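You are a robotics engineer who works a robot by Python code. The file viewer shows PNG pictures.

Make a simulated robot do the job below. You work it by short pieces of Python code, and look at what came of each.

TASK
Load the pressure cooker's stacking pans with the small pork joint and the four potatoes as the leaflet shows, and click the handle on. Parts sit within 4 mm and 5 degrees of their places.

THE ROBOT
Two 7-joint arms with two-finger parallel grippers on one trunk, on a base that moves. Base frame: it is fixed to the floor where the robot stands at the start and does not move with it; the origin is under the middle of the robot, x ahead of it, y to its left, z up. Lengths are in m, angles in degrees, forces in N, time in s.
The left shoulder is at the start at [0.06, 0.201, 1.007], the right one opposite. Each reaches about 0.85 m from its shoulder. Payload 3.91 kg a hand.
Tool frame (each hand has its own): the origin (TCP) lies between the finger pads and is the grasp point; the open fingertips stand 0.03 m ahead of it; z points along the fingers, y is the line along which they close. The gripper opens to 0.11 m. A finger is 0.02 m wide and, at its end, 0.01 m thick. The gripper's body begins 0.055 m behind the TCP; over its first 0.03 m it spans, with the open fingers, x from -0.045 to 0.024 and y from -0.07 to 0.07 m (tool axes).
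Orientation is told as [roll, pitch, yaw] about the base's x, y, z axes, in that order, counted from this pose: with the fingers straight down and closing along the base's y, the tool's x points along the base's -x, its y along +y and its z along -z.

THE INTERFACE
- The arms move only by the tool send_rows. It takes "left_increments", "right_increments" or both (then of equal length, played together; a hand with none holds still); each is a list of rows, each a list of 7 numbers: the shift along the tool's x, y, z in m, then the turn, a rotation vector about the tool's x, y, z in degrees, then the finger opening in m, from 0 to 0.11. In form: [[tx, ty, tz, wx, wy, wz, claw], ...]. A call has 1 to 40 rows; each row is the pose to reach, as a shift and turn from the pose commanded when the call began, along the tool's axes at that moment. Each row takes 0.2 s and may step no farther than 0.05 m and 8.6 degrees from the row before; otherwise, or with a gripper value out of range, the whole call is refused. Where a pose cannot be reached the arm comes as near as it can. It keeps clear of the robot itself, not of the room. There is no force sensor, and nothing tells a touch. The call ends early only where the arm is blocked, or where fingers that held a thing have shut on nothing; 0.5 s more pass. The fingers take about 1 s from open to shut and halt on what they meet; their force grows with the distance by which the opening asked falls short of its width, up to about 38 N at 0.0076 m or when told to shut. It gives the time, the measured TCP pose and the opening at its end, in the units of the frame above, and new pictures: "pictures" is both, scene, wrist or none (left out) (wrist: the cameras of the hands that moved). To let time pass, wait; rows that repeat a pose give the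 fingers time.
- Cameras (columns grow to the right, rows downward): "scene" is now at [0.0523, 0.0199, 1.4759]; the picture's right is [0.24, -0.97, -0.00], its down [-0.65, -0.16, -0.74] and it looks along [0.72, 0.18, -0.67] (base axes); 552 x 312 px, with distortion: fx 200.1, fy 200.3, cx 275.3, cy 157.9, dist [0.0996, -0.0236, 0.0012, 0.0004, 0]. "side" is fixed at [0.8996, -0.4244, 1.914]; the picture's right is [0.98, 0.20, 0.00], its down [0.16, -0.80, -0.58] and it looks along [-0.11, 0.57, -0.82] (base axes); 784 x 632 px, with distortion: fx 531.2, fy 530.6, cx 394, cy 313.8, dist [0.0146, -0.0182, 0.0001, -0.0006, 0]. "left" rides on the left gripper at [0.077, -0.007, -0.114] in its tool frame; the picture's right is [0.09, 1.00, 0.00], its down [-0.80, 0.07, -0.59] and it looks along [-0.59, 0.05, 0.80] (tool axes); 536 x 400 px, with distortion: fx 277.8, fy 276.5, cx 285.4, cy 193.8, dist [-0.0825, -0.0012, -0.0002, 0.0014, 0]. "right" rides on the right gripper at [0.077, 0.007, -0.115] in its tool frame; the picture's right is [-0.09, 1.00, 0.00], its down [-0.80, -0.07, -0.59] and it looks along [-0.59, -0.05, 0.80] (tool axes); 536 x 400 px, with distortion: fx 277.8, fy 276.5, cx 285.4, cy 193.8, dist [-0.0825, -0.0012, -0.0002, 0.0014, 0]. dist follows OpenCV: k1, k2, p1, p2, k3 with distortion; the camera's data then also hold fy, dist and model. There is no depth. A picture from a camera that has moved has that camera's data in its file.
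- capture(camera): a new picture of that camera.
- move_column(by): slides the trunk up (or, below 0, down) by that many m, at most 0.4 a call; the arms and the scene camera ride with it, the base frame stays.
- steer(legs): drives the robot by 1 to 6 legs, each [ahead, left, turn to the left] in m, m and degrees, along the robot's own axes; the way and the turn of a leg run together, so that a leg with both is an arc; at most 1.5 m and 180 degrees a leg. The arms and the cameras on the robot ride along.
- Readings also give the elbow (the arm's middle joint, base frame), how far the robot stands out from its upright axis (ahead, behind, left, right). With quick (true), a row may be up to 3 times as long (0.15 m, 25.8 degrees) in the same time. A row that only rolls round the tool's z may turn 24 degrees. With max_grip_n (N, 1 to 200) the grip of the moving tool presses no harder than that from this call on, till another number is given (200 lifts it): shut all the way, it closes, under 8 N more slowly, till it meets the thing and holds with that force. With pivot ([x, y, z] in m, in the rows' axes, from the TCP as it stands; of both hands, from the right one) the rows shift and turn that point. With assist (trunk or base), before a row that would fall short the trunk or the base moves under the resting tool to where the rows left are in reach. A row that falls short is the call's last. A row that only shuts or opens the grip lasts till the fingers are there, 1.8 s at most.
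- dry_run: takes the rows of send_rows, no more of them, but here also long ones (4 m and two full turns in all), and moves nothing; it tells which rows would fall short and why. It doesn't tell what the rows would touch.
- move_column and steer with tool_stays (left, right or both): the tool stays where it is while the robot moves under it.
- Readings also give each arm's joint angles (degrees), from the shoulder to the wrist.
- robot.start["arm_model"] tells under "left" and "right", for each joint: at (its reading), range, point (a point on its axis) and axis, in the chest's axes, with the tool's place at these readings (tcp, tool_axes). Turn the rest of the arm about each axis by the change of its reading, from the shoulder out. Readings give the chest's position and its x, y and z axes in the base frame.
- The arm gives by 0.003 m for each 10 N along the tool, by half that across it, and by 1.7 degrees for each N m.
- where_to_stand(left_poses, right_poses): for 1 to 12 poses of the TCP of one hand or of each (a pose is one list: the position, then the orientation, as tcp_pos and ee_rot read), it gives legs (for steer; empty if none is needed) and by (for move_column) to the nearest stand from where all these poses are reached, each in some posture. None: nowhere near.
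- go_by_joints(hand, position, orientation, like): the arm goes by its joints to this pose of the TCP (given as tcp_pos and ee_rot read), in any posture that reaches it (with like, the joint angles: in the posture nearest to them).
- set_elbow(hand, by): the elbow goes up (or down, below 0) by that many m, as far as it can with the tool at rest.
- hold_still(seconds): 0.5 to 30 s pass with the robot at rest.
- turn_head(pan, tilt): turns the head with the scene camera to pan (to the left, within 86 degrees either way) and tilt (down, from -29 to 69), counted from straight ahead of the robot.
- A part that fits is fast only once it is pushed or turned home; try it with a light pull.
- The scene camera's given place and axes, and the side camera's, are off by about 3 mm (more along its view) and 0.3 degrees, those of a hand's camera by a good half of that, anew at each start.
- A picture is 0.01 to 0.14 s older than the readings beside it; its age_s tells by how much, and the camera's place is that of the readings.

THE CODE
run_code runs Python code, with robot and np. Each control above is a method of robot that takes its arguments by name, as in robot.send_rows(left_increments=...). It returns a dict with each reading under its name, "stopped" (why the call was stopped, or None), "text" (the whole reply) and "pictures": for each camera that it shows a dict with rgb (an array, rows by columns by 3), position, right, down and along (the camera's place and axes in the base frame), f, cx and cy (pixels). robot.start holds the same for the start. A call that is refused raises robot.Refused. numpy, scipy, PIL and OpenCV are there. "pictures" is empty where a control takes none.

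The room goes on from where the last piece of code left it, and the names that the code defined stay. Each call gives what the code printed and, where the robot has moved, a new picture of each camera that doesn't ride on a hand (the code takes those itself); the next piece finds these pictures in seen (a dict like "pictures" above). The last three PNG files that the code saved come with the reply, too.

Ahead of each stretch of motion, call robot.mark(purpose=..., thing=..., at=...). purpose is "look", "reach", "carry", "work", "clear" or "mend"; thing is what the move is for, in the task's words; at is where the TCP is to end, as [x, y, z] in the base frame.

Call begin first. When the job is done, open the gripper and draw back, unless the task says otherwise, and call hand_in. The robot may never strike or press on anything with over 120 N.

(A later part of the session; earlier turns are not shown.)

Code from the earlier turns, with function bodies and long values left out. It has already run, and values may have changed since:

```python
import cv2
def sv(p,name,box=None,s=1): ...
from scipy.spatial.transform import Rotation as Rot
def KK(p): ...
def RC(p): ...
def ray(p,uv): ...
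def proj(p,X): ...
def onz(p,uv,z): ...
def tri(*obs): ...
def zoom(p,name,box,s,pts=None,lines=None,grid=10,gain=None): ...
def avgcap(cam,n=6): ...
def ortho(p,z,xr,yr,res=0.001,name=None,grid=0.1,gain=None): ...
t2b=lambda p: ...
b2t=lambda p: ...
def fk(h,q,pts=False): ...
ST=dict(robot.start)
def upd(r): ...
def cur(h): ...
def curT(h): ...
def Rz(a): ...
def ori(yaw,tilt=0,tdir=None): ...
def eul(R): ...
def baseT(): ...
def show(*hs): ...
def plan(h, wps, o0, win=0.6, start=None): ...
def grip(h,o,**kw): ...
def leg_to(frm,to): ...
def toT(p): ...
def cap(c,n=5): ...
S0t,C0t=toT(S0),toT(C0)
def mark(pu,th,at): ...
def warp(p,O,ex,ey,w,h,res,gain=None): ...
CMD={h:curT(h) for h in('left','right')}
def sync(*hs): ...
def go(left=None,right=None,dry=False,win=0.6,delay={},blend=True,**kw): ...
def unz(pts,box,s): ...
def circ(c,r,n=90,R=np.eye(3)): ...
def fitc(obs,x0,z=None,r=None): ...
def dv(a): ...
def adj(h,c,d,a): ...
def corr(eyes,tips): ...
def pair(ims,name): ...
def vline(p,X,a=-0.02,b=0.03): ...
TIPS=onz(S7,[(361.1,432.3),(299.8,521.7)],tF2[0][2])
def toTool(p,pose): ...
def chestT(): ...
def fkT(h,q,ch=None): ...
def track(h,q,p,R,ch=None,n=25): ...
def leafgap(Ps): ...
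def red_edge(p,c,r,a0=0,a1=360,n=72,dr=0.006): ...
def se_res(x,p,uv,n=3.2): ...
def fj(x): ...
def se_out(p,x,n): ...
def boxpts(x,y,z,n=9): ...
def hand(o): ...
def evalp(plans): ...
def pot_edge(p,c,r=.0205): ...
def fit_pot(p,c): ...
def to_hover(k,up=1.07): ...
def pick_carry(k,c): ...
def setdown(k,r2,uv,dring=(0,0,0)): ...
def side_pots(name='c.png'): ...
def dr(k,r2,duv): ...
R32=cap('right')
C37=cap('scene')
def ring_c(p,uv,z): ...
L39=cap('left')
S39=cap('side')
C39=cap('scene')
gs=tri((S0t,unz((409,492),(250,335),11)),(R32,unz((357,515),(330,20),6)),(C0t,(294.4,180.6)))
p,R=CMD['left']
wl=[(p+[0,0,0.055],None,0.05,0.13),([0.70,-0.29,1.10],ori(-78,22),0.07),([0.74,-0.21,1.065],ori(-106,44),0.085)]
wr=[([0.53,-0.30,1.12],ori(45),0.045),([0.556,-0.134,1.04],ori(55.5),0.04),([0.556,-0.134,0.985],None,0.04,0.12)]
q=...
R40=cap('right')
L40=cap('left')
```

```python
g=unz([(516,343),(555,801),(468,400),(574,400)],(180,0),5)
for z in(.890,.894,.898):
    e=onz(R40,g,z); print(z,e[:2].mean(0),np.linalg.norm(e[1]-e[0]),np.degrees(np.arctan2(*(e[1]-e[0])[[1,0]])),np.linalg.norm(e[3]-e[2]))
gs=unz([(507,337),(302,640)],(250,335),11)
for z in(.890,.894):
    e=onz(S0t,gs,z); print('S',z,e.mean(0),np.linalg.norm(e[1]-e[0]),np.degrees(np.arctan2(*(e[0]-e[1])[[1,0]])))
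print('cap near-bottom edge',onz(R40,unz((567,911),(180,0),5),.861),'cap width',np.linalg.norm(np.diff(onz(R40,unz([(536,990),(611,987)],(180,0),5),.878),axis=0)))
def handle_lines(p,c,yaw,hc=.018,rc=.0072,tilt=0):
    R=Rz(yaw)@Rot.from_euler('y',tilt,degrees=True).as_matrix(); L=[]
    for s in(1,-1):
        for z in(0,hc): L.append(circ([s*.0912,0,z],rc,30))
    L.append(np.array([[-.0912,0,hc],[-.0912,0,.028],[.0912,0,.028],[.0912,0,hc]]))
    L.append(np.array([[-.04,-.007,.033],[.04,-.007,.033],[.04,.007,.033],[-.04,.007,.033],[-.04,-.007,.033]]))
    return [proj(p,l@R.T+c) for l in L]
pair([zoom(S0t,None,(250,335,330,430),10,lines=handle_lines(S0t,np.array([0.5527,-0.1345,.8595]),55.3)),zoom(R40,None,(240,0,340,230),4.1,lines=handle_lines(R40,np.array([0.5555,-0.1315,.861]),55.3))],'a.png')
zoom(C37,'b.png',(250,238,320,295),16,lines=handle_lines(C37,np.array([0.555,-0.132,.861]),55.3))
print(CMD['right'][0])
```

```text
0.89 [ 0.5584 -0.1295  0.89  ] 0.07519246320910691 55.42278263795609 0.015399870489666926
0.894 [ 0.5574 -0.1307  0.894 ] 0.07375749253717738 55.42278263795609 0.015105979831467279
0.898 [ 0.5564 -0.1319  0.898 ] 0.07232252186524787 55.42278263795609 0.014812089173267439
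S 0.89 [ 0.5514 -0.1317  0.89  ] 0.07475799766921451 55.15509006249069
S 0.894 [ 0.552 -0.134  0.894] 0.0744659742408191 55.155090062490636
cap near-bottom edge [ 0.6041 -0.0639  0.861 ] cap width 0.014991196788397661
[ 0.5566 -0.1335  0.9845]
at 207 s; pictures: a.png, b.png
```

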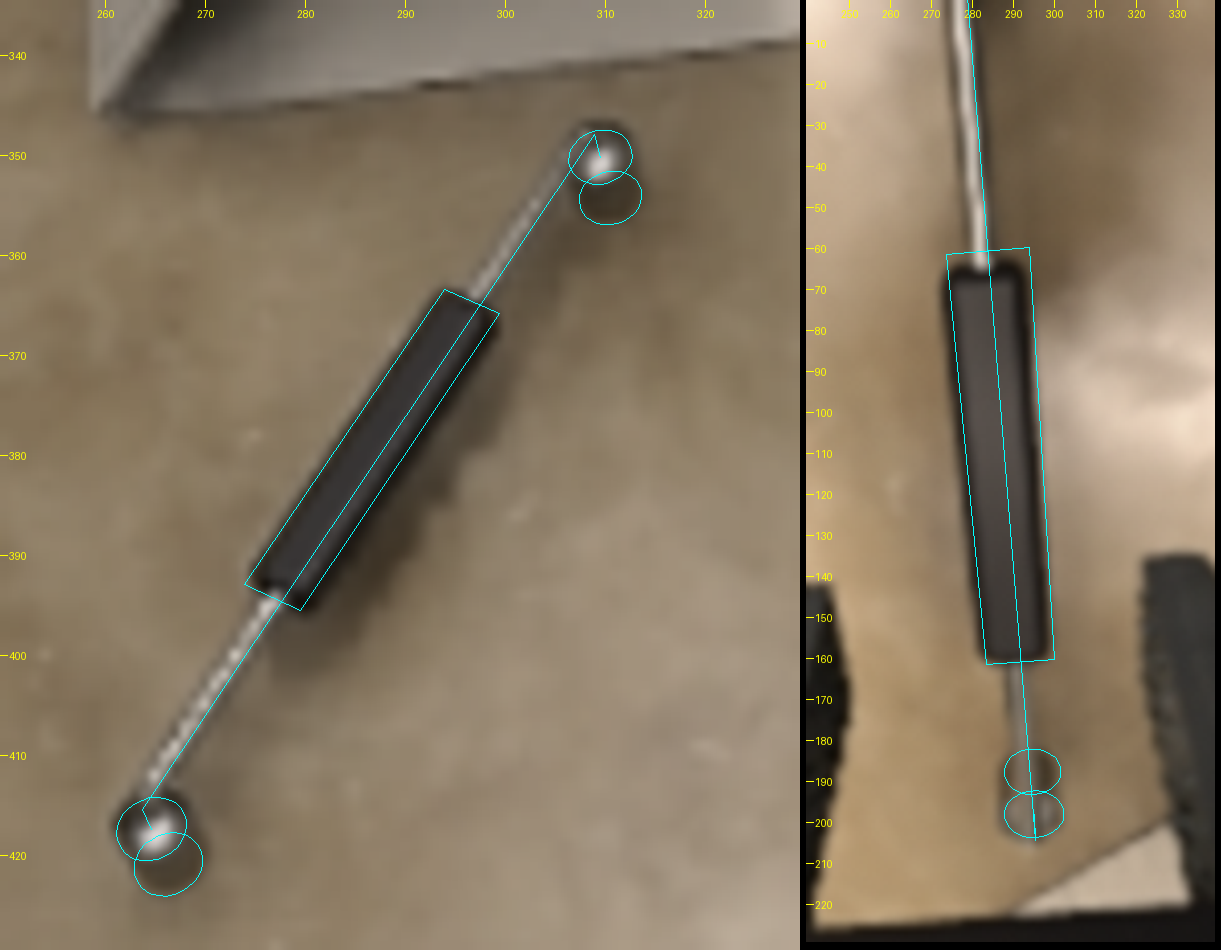

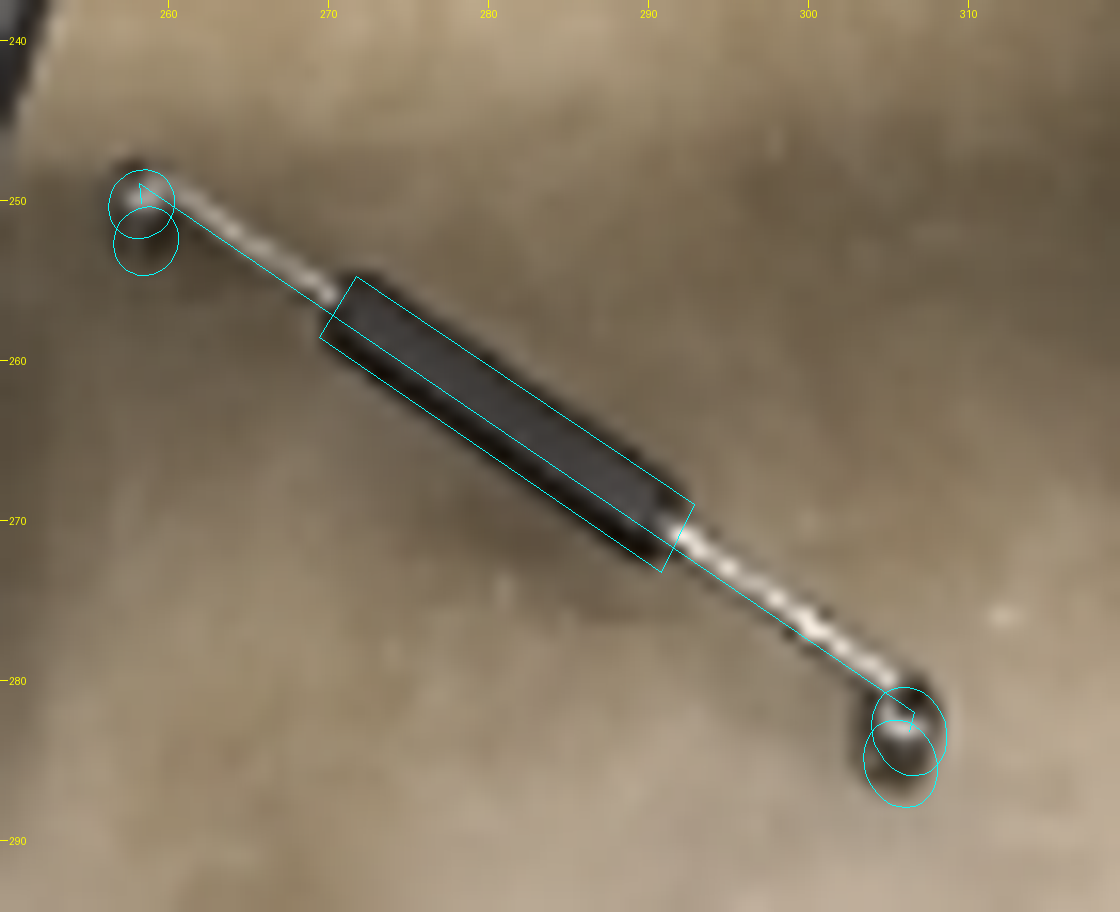

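```python
go(right=[([0.5557,-0.1326,0.95],ori(55.4),0.032,0.1),([0.5557,-0.1326,0.9105],None,0.028,0.07)])
R41=cap('right',3)
grip('right',0.0); gH=(CMD['right'][0]+curT('right')[0])/2; print(gH)
R42=cap('right'); S42=cap('side')
mark('carry','handle',[0.6405,-0.3935,1.059])
w=[([0.555,-0.14,1.0],None,None,0.14),([0.562,-0.27,1.085],ori(52)),([0.6405,-0.3935,1.085],ori(49.4),None,0.16),([0.6405,-0.3935,1.059],None,None,0.06)]
if ST['right_opening']>0.01 and go(right=w,dry=True): go(right=w)
R43=cap('right');L43=cap('left');S43=cap('side');C43=cap('scene')
pair([zoom(q,None,(170,0,400,240),2.2,grid=20) for q in(R41,R42,R43)],'a.png')
zoom(L43,'b.png',(200,110,310,215),10,grid=5)
zb=0.8595+curT('right')[0][2]-gH[2]; print(zb); HL=handle_lines(S43,np.r_[TIPS.mean(0)[:2],zb],49.4)
pair([zoom(S43,None,(340,410,380,450),18,grid=5,lines=HL),zoom(S43,None,(280,498,320,538),18,grid=5,lines=HL)],'c.png')
```

```text
right meas-cmd mm [-1.7 -0.5  0. ] deg [ 0.2   0.11 -0.24]
right [ 0.554  -0.1331  0.9105] [ 0.2  -0.1  55.16] open 0.0276 q [-26.0, 55.9, 22.1, 112.1, -53.4, 42.7, 18.5] elbow [ 0.493 -0.339  1.343]
base [  0.234   -0.1082 -16.54  ] chest z 1.1257 t 209.4
right [ 0.554  -0.1336  0.9108] [ 0.2   0.   55.16] open 0.0153 q [-25.9, 55.8, 22.2, 112.1, -53.3, 42.8, 18.3] elbow [ 0.493 -0.339  1.343]
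base [  0.234   -0.1082 -16.54  ] chest z 1.1256 t 210.1
[ 0.5546 -0.1332  0.9106]
17 rows: every row is in reach
right meas-cmd mm [-0.5 -0.4 -0.7] deg [-0.   -0.    0.36]
right [ 0.64   -0.3939  1.0583] [ 0.    0.   49.76] open 0.0153 q [9.2, 30.6, 28.2, 97.0, -36.7, 66.6, -31.5] elbow [ 0.365 -0.484  1.386]
base [  0.234   -0.1082 -16.54  ] chest z 1.1254 t 214.3
1.0071500000000002
at 214 s; pictures: scene, side, a.png, b.png, c.png
```

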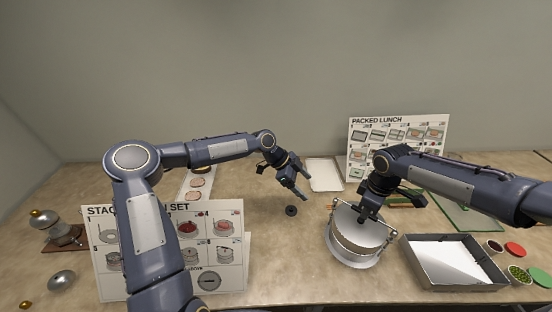

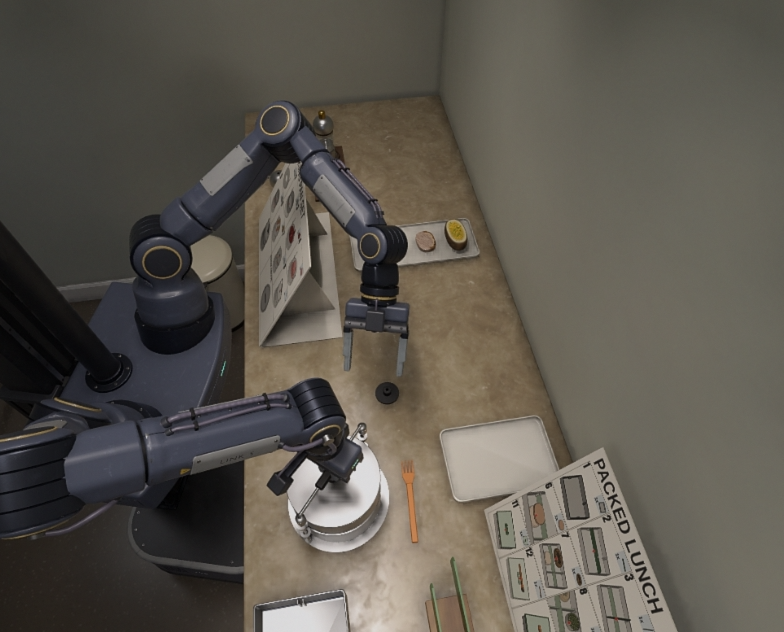

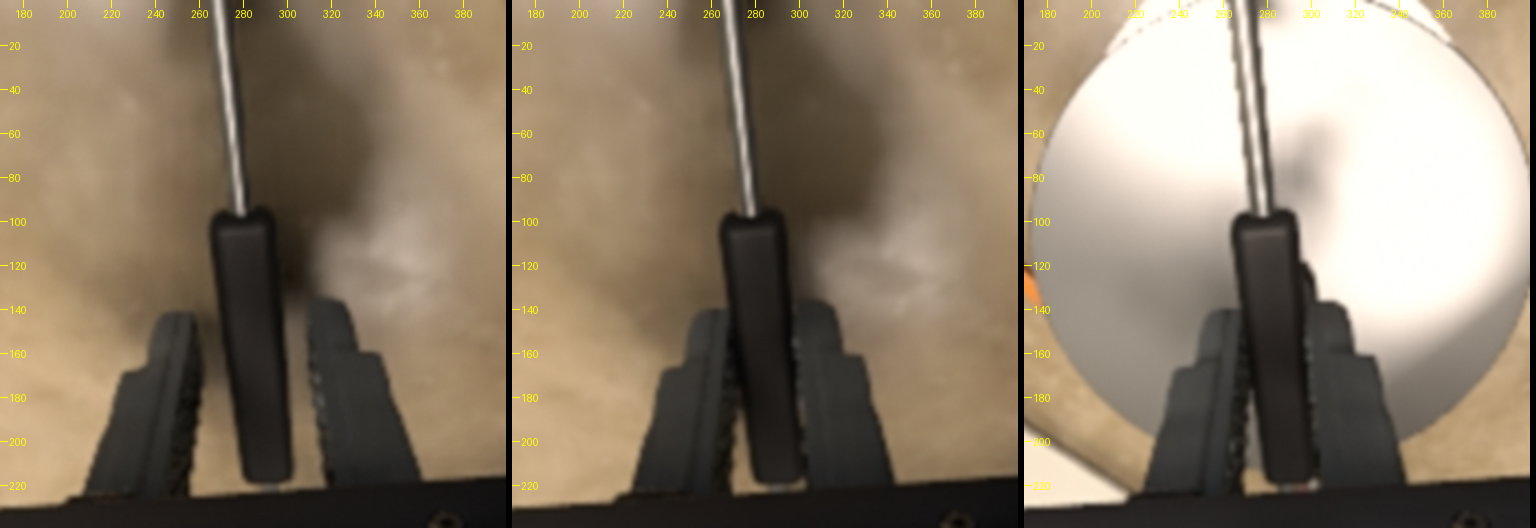

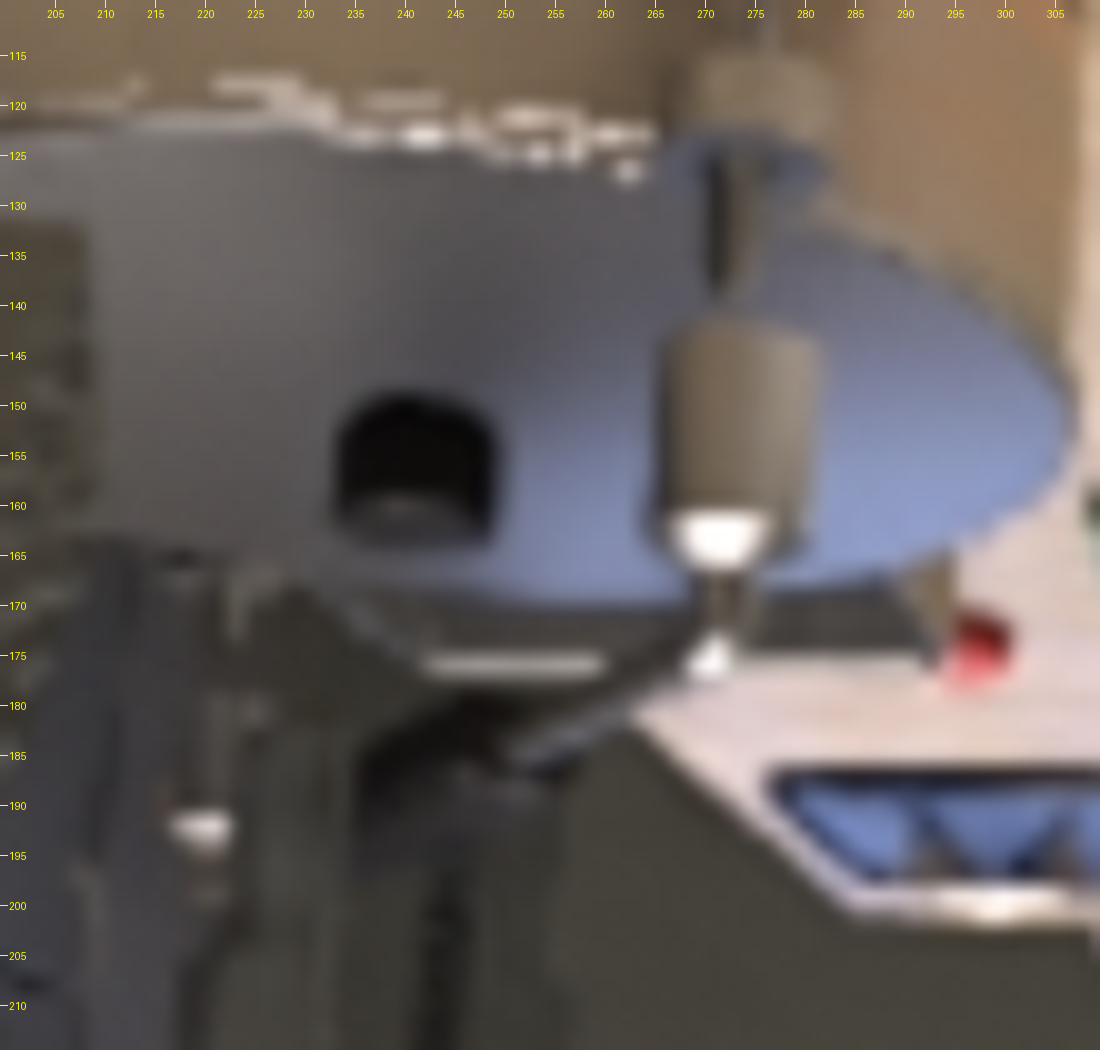

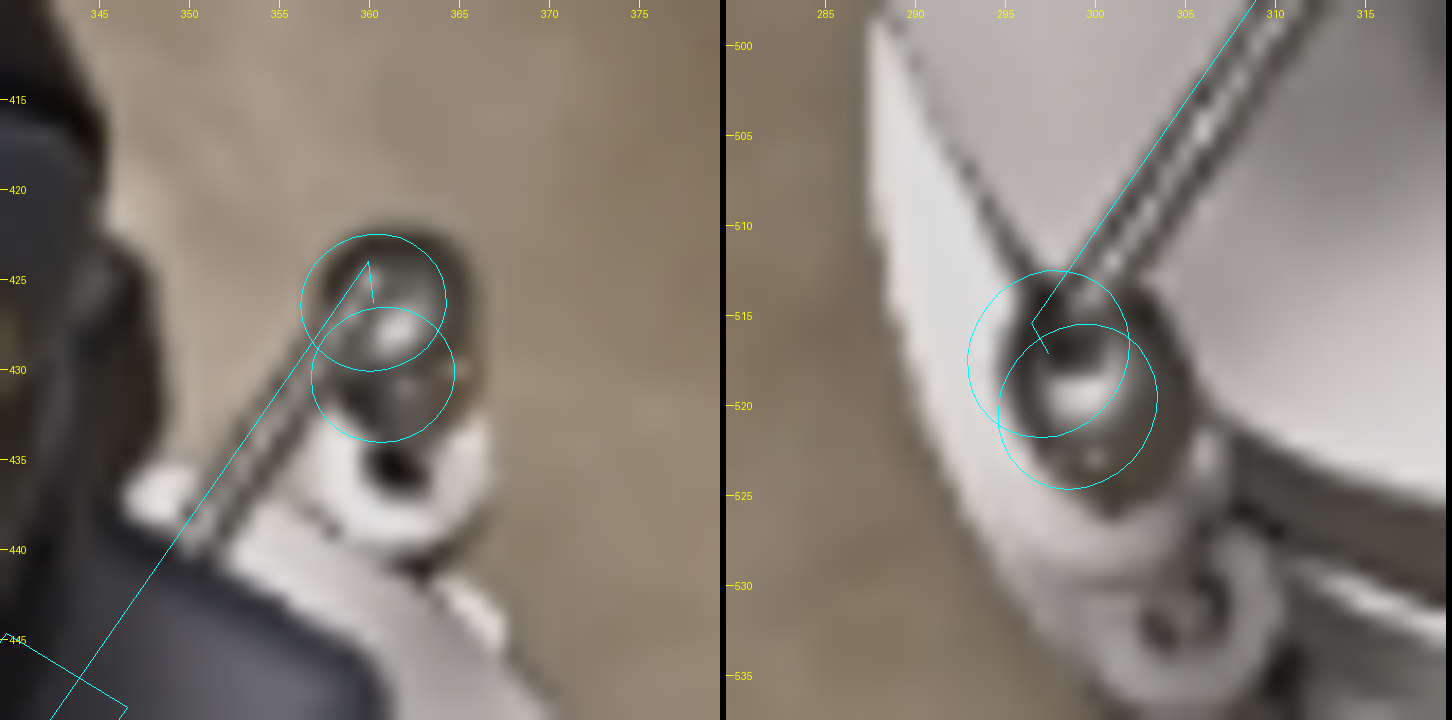

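```python
def hl2(p,E,hc=.019,rc=.008):
    L=[circ(e+[0,0,z],rc,30) for e in E for z in(0,hc)]
    L.append(np.array([E[0]+[0,0,hc],E[0]+[0,0,.032],E[1]+[0,0,.032],E[1]+[0,0,hc]])); return [proj(p,l) for l in L]
E=TIPS.copy(); E[:,2]=1.006; E+=np.array([[.0019,-.0002,0],[.0033,-.0014,0]])
pair([zoom(S43,None,(340,410,380,450),18,grid=5,lines=hl2(S43,E)),zoom(S43,None,(280,498,320,538),18,grid=5,lines=hl2(S43,E))],'a.png')
off=np.array([272.5,139.0])-proj(L43,TIPS[0])[0]; print(off,proj(L43,TIPS[1])[0]+off)
zoom(L43,'b.png',(200,115,300,205),11,grid=5,gain=.55,lines=[l+off for l in hl2(L43,E)],pts=proj(L43,TIPS)+off)
offc=np.array([333.7,204.0])-proj(C43,TIPS[0])[0]; print(offc,proj(C43,TIPS[1])[0]+offc)
pair([zoom(C43,None,(322,188,352,218),22,grid=5,lines=[l+offc for l in hl2(C43,E)]),zoom(C43,None,(376,220,406,250),22,grid=5,lines=[l+offc for l in hl2(C43,E)])],'c.png')
```

```text
[1.2078 0.9053] [222.171  176.8336]
[-0.7283 -1.3411] [391.8168 237.2049]
at 214 s; pictures: a.png, b.png, c.png
```

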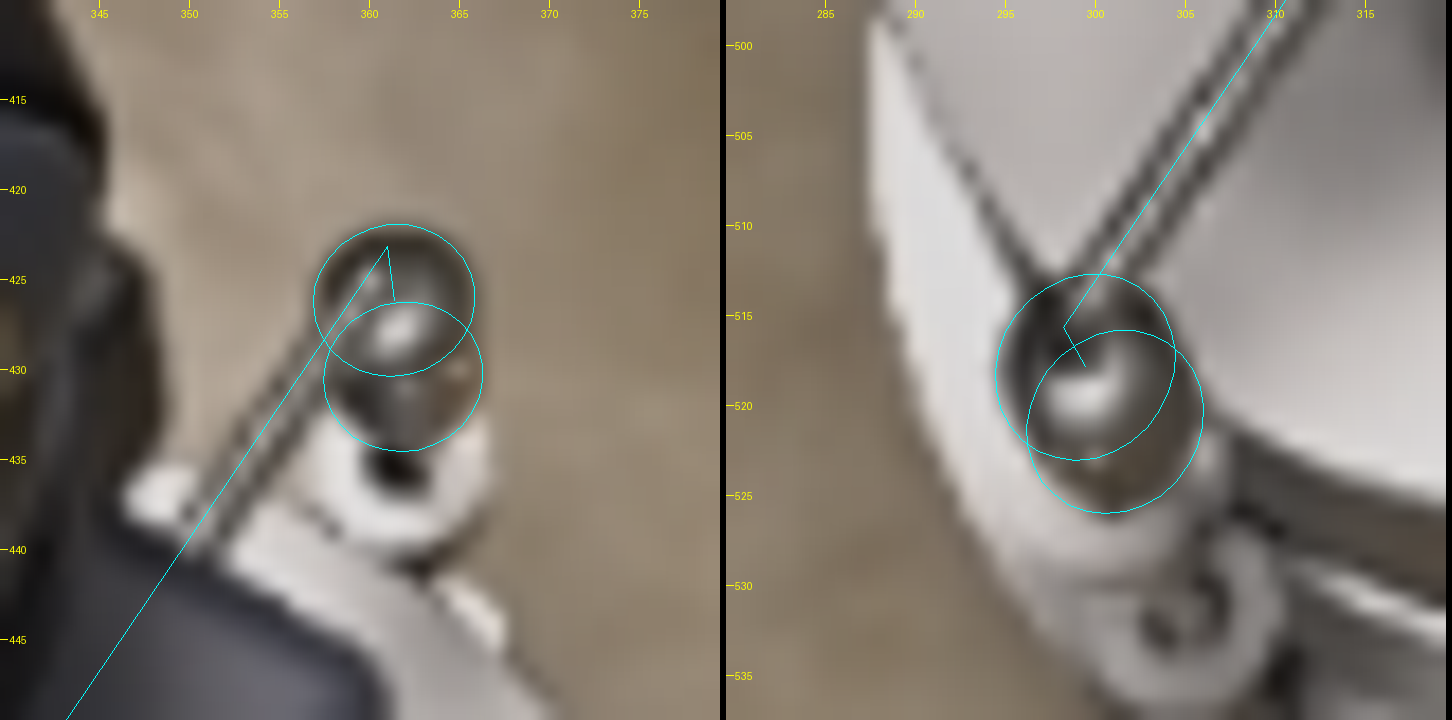

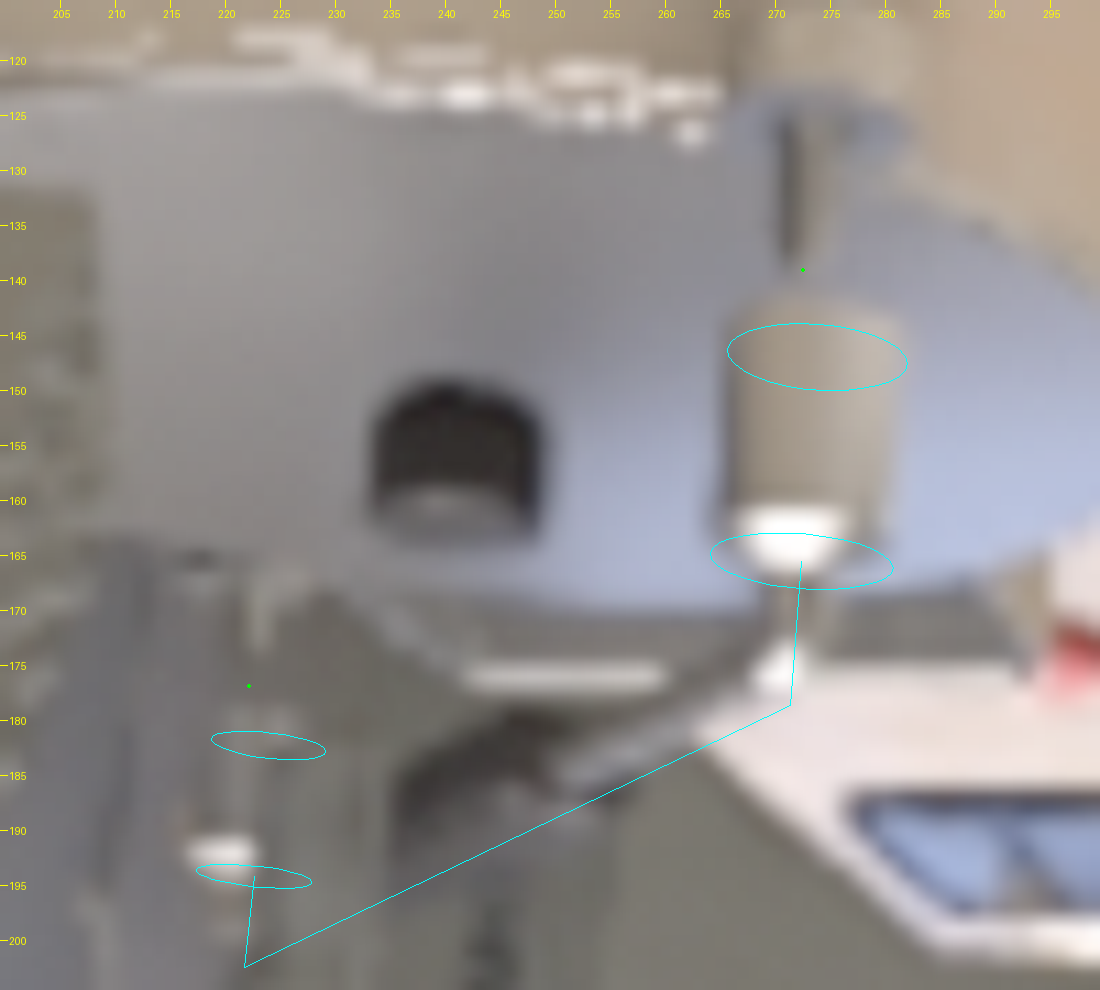

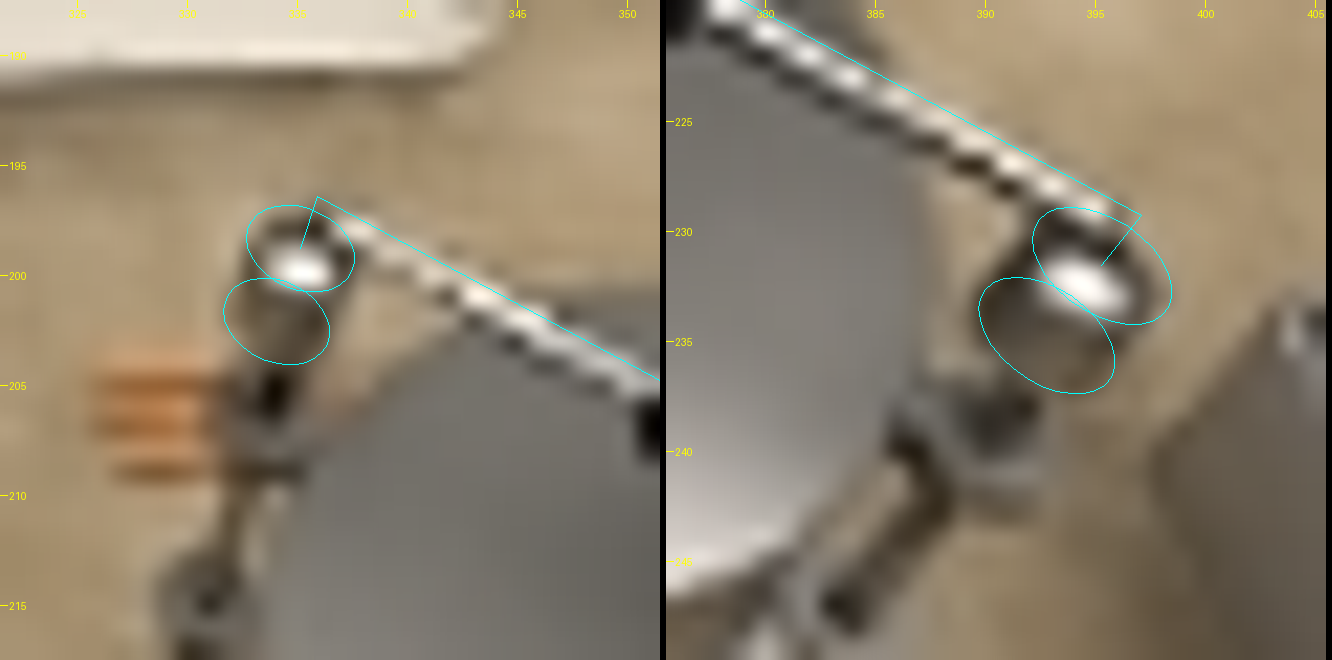

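```python
E=TIPS+np.array([[.0017,.0004,0],[.0028,-.0008,0]]); c=corr(E,TIPS); print(c)
p,R=adj('right',*c); Z0=p[2]
go(right=[(p+[0,0,-0.002],R,None,0.008),(p+[0,0,-0.011],None,None,0.015)],blend=False,win=0.3)
def look_h(dz):
    r,l,s=cap('right'),cap('left'),cap('side'); E=TIPS.copy(); E[:,2]=1.0037+dz
    pair([zoom(l,None,(200,105,300,195),9,grid=5,gain=.6,lines=[x+off for x in hl2(l,E)]),zoom(r,None,(150,0,420,240),2.4,grid=20)],'a.png')
    pair([zoom(s,None,(340,410,380,450),15,grid=5,lines=hl2(s,E)),zoom(s,None,(280,498,320,538),15,grid=5,lines=hl2(s,E))],'b.png'); return r,l,s
H1=look_h(-0.011)
```

```text
(array([ 0.6388, -0.3948,  0.9976]), array([-0.0023,  0.0002,  0.    ]), np.float64(-0.5058284079619))
right meas-cmd mm [-0.4 -0.2  2.2] deg [-0.14 -0.01  0.06]
right [ 0.6377 -0.3937  1.0499] [-0.1   0.1  49.06] open 0.0153 q [9.1, 31.1, 27.6, 98.3, -37.2, 65.1, -30.2] elbow [ 0.366 -0.485  1.389]
base [  0.234   -0.1082 -16.54  ] chest z 1.1254 t 215.9
at 216 s; pictures: scene, side, a.png, b.png
```

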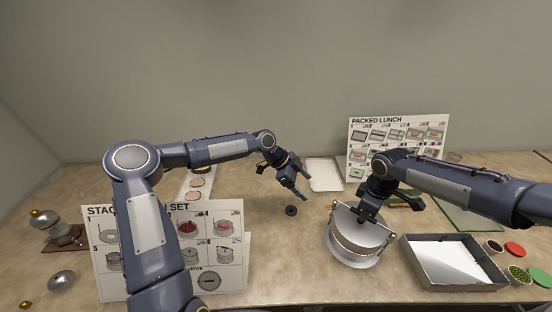

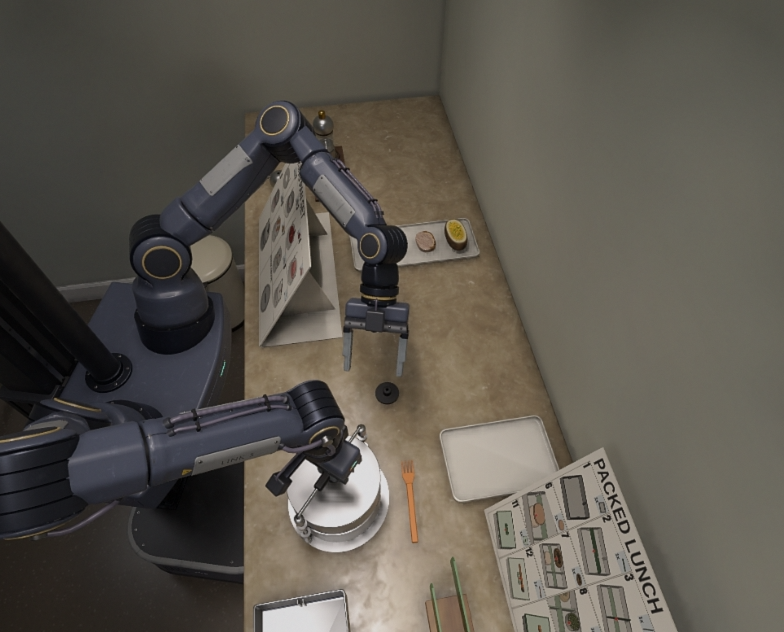

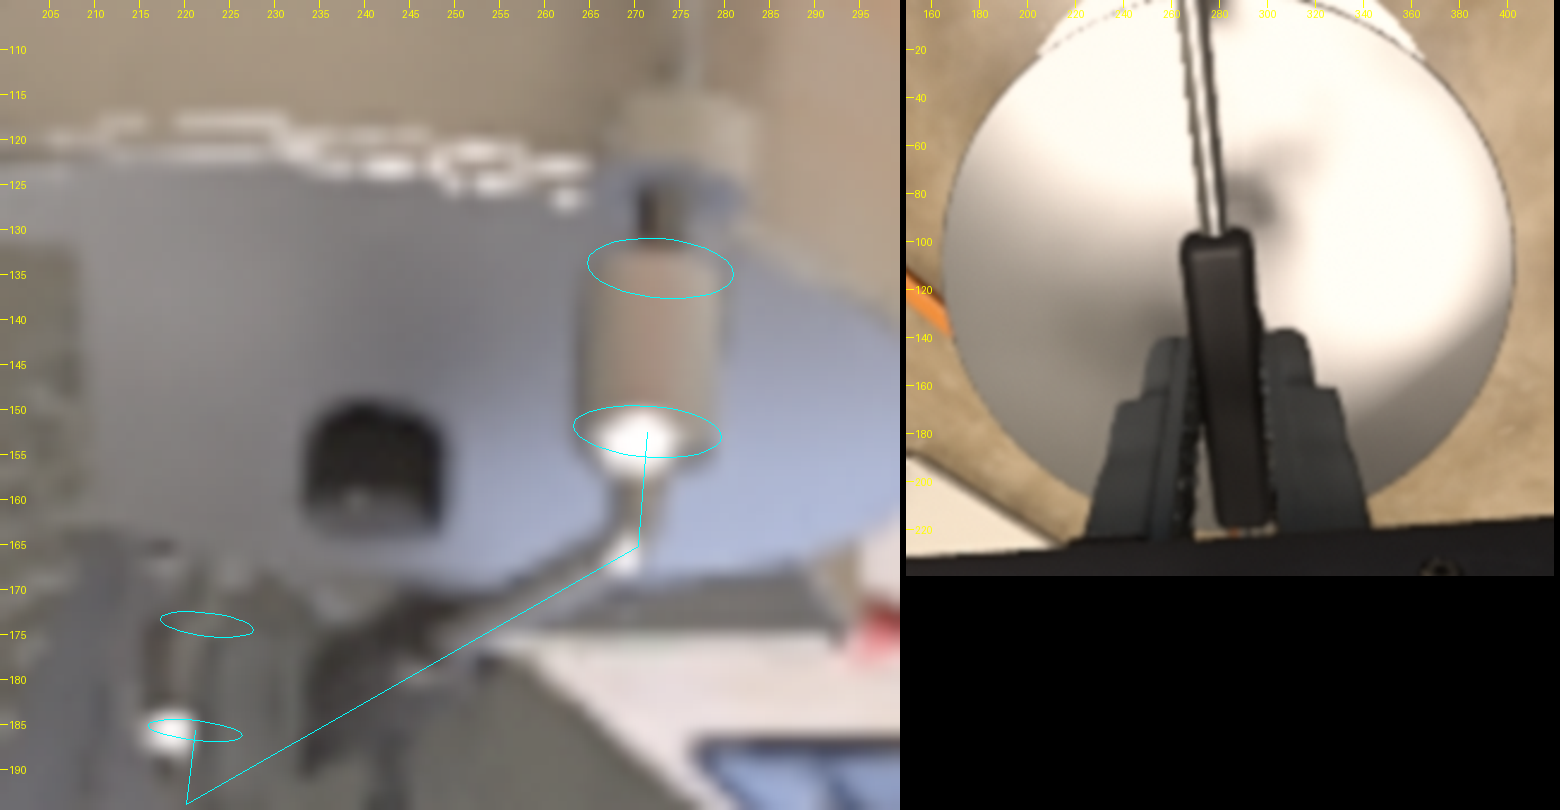

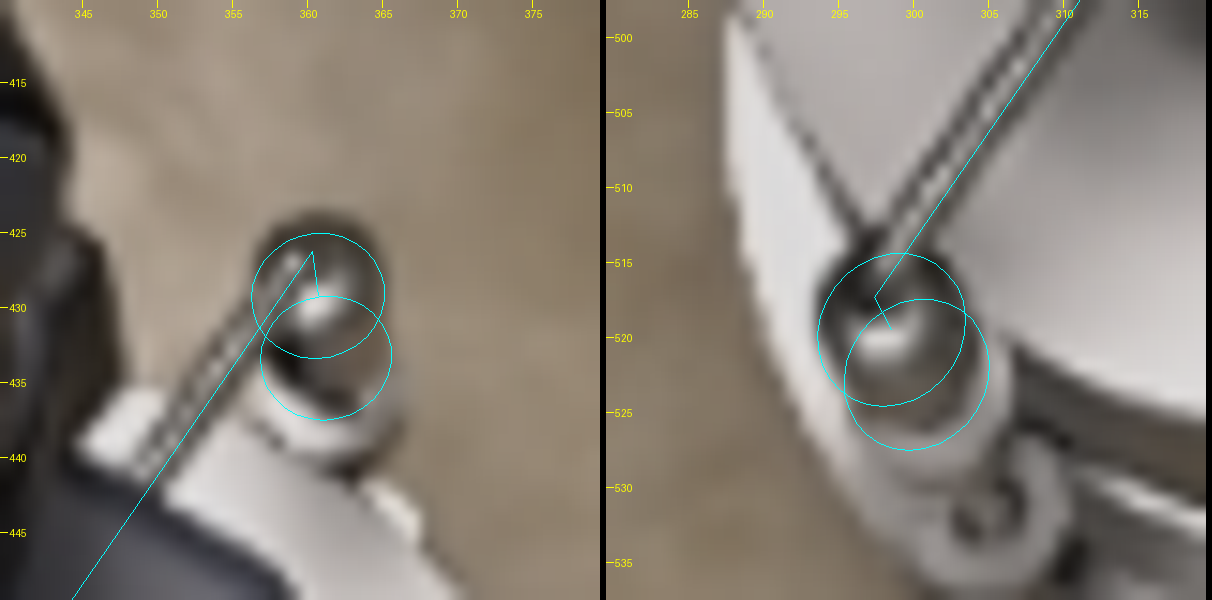

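```python
p,R=CMD['right']
go(right=[(p+[0.0005,-0.0008,-0.002],None,None,0.01),(p+[0.0005,-0.0008,-0.008],None,None,0.015)],blend=False,win=0.3)
H2=look_h(-0.019)
```

```text
right meas-cmd mm [-1.7  0.1  1.9] deg [-0.3   0.26  0.16]
right [ 0.6368 -0.3942  1.0416] [-0.    0.4  49.16] open 0.0153 q [9.1, 31.9, 27.1, 98.6, -38.0, 64.1, -29.9] elbow [ 0.372 -0.486  1.385]
base [  0.234   -0.1082 -16.54  ] chest z 1.1254 t 217.0
at 217 s; pictures: scene, side, a.png, b.png
```

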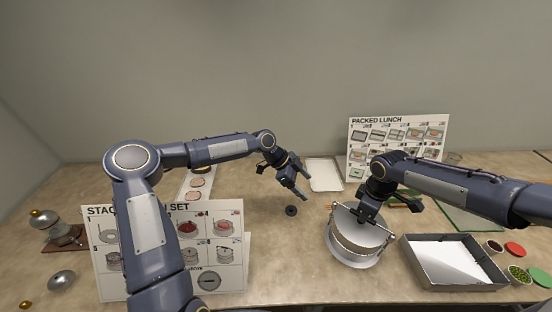

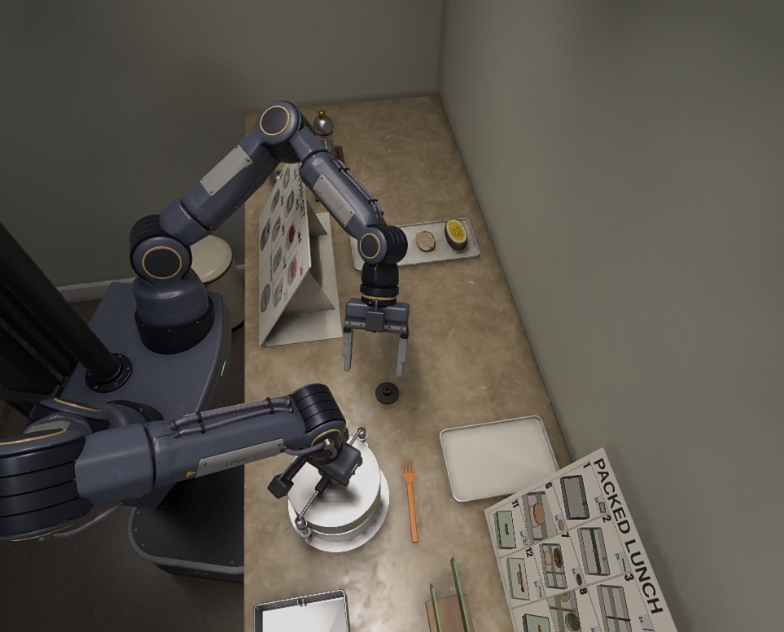

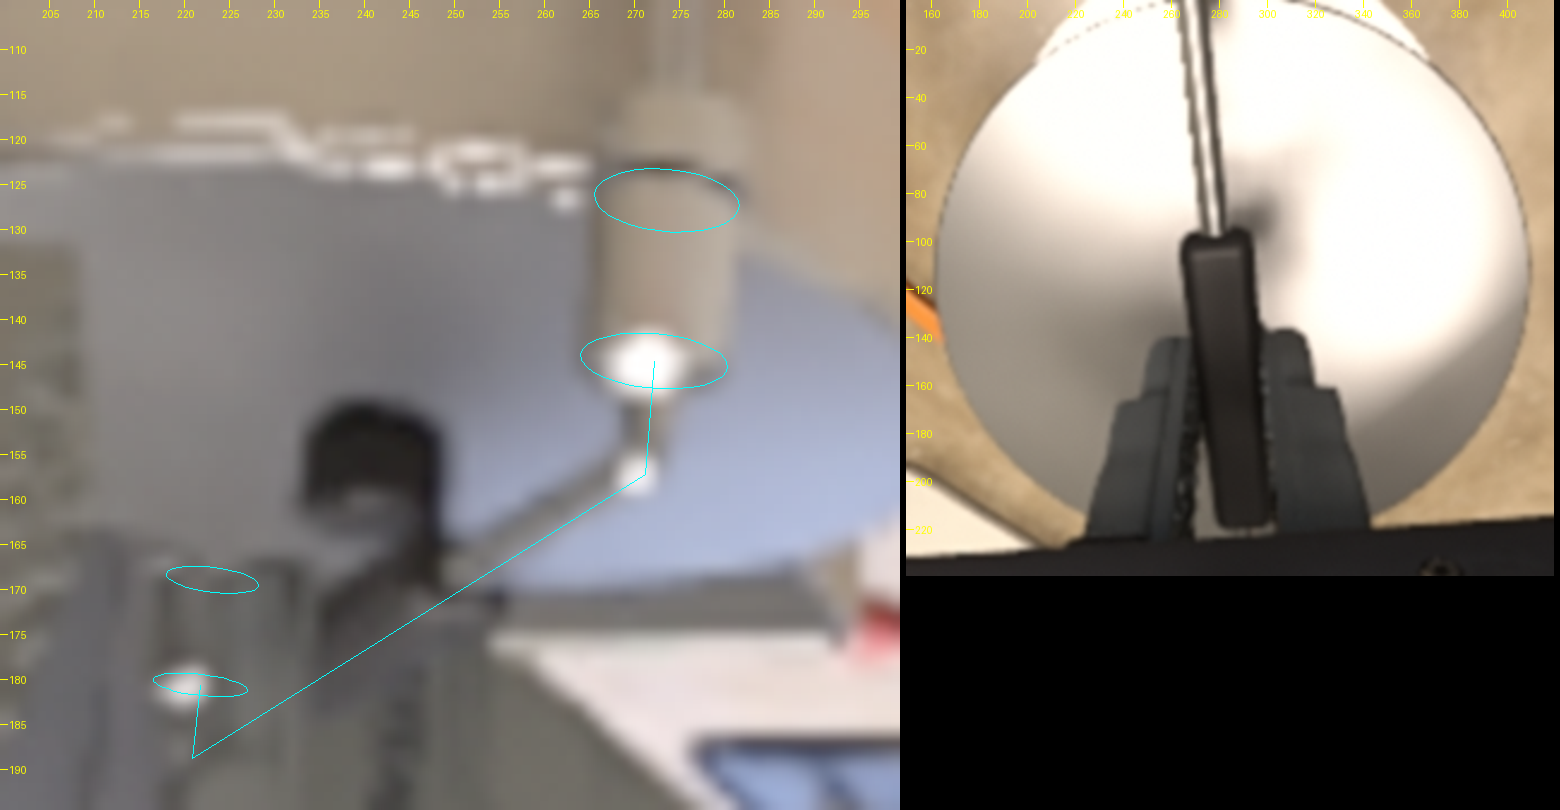

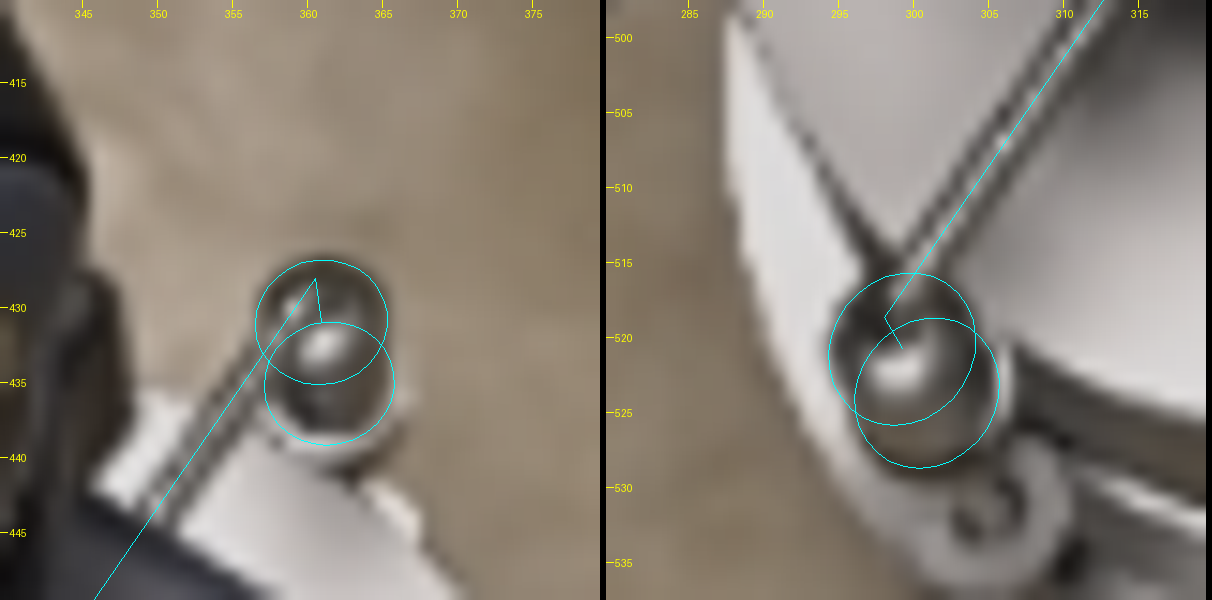

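```python
p,R=CMD['right']
mark('work','handle',[p[0],p[1],1.041])
go(right=[([p[0],p[1],1.0345],None,None,0.012)],blend=False,win=0.3)
H3=(cap('right'),cap('left'),cap('side'))
go(right=[([p[0],p[1],1.0442],None,None,0.015)],blend=False,win=0.3)
H4=(cap('right'),cap('left'),cap('side'))
pair([zoom(h[1],None,(250,105,295,175),10,grid=5,gain=.7) for h in(H2,H3,H4)],'a.png')
pair([zoom(h[0],None,(150,0,420,240),1.9,grid=20) for h in(H2,H3,H4)],'b.png')
def hi(p,box):
    a=p['rgb'][box[1]:box[3],box[0]:box[2]].astype(float).min(2); w=np.clip(a-170,0,None); yy,xx=np.mgrid[box[1]:box[3],box[0]:box[2]]; return round((w*xx).sum()/w.sum(),2),round((w*yy).sum()/w.sum(),2)
for h in(H2,H3,H4): print(hi(h[1],(264,136,279,153)))
```

```text
right meas-cmd mm [-0.8 -0.9  5.8] deg [-0.15  0.13  0.26]
right [ 0.6377 -0.3952  1.0403] [ 0.    0.2  49.26] open 0.0153 q [9.3, 32.1, 27.0, 98.6, -38.1, 63.8, -30.1] elbow [ 0.373 -0.483  1.386]
base [  0.234   -0.1082 -16.54  ] chest z 1.126 t 218.2
right meas-cmd mm [-0.6 -0.7 -3.8] deg [-0.23  0.2   0.26]
right [ 0.6379 -0.395   1.0404] [ 0.    0.3  49.26] open 0.0153 q [9.2, 31.8, 27.0, 98.8, -37.9, 63.9, -30.1] elbow [ 0.37  -0.483  1.384]
base [  0.234   -0.1082 -16.54  ] chest z 1.1247 t 219.3
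(np.float64(271.44), np.float64(145.02))
(np.float64(271.95), np.float64(144.15))
(np.float64(271.19), np.float64(144.15))
at 219 s; pictures: scene, side, a.png, b.png
```

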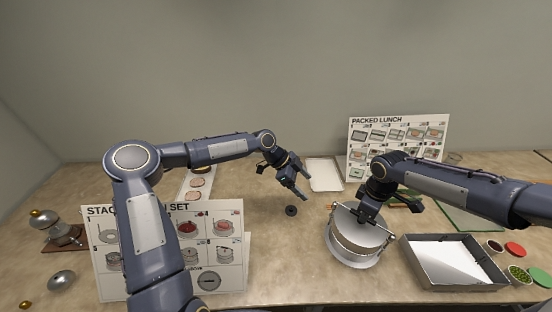

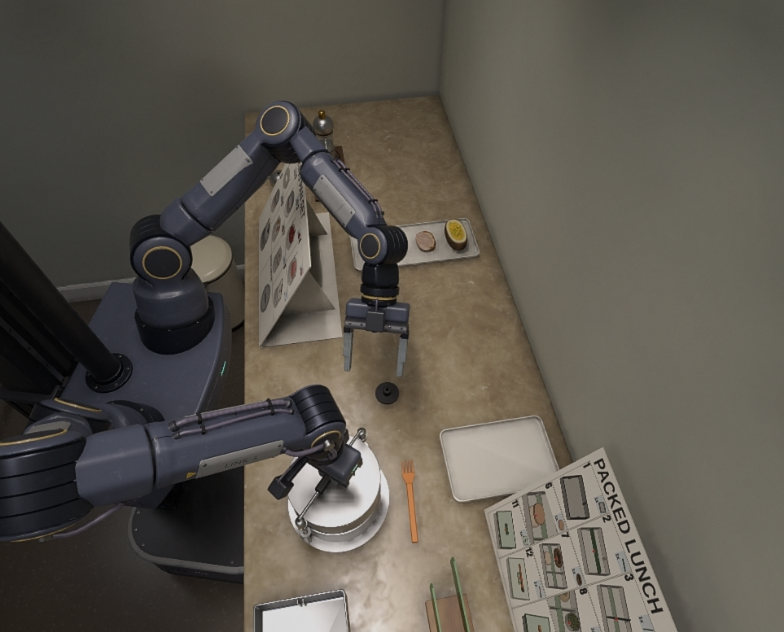

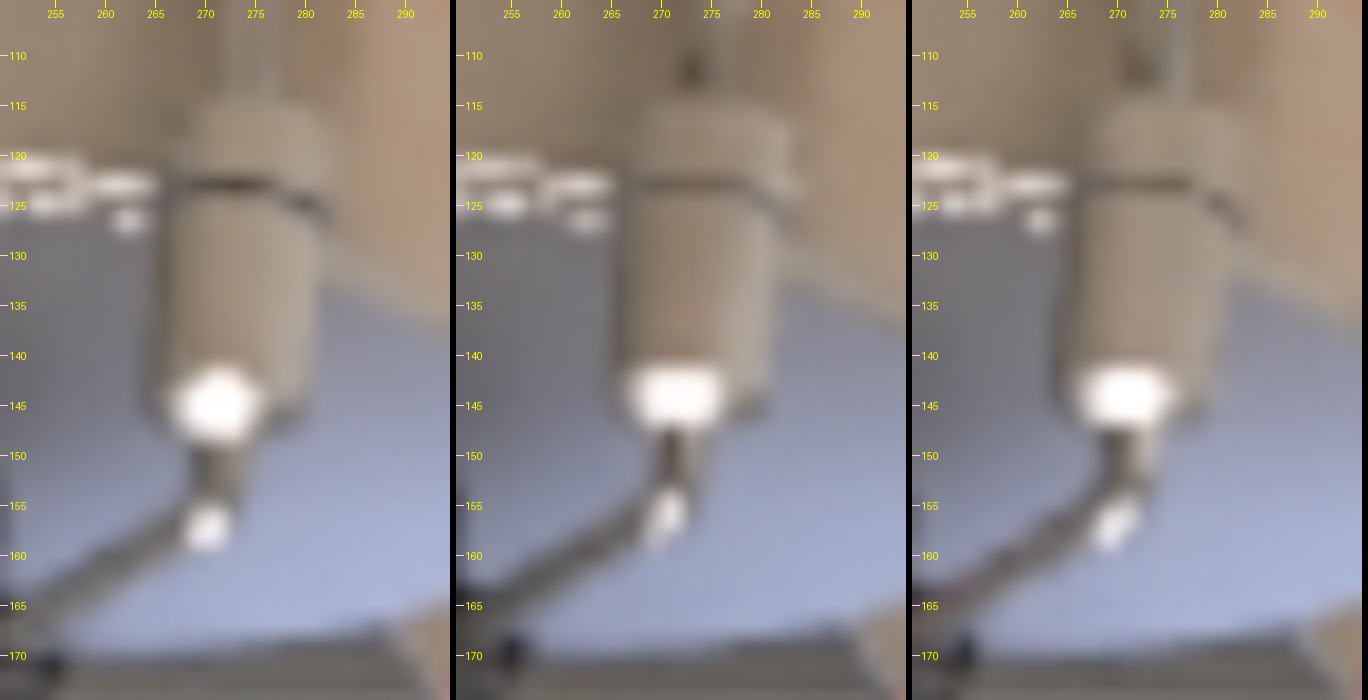

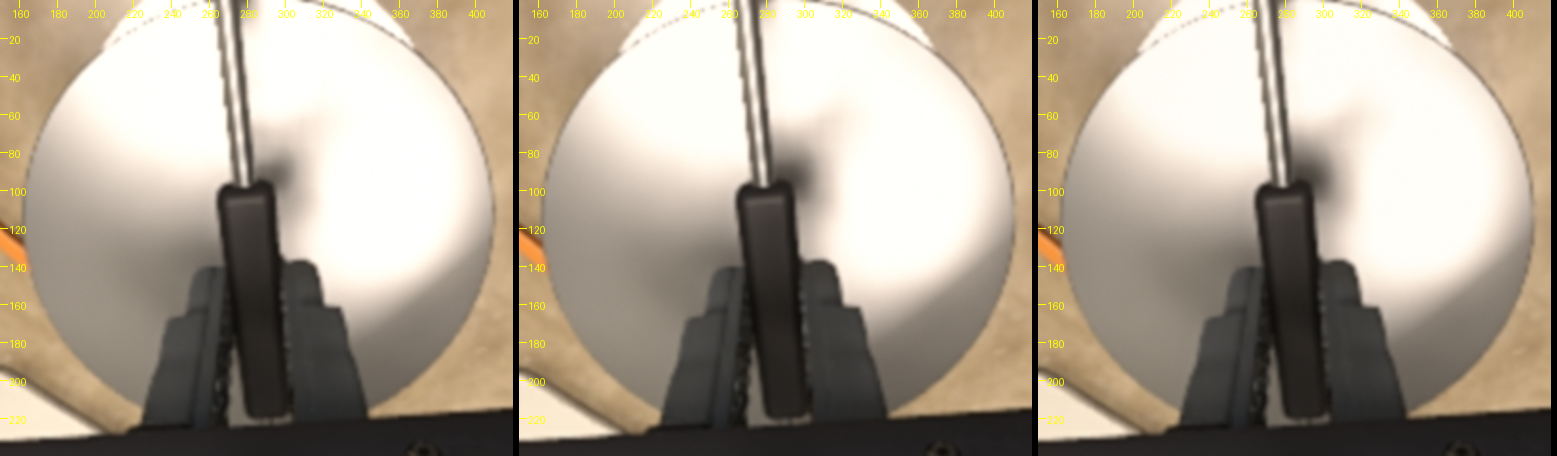

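```python
p,R=CMD['right']
go(right=[([p[0]-0.0003,p[1]-0.0003,1.0467],None,None,0.008)],blend=False,win=0.3)
H5=(cap('right'),cap('left'),cap('side'))
pair([zoom(h[1],None,(250,20,300,175),6,grid=10,gain=.7) for h in(H3,H4,H5)],'a.png')
for h in(H3,H4,H5): print(hi(h[1],(264,136,279,153)))
def shift(a,b,box):
    f=lambda p:cv2.GaussianBlur(p['rgb'][box[1]:box[3],box[0]:box[2]].astype(np.float32).mean(2),(0,0),.7)
    return cv2.findTransformECC(f(a),f(b),np.eye(2,3,dtype=np.float32),cv2.MOTION_TRANSLATION,(3,100,1e-6),None,1)[1][:,2].round(2)
for h in(H4,H5): print('cap',shift(H3[1],h[1],(260,132,286,164)),'knob',shift(H3[1],h[1],(228,143,254,160)),'pan seam',shift(H3[1],h[1],(200,65,305,100)),'plate',shift(H3[1],h[1],(200,10,330,60)),'fork',shift(H3[1],h[1],(335,20,375,110)))
```

```text
right meas-cmd mm [-0.9 -0.3  1.4] deg [-0.15  0.13  0.26]
right [ 0.6373 -0.3948  1.0481] [ 0.    0.2  49.26] open 0.0153 q [9.1, 31.2, 27.3, 98.5, -37.4, 64.6, -30.4] elbow [ 0.368 -0.484  1.388]
base [  0.234   -0.1082 -16.54  ] chest z 1.125 t 220.2
(np.float64(271.95), np.float64(144.15))
(np.float64(271.19), np.float64(144.15))
(np.float64(270.59), np.float64(150.78))
cap [-0.87  0.05] knob [-0.52  0.09] pan seam [-0.33  0.01] plate [-0.66  0.04] fork [-0.58  0.08]
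cap [-1.3   6.91] knob [-0.32  0.01] pan seam [-0.14  0.14] plate [-0.35  0.13] fork [-0.31  0.14]
at 220 s; pictures: scene, side, a.png
```

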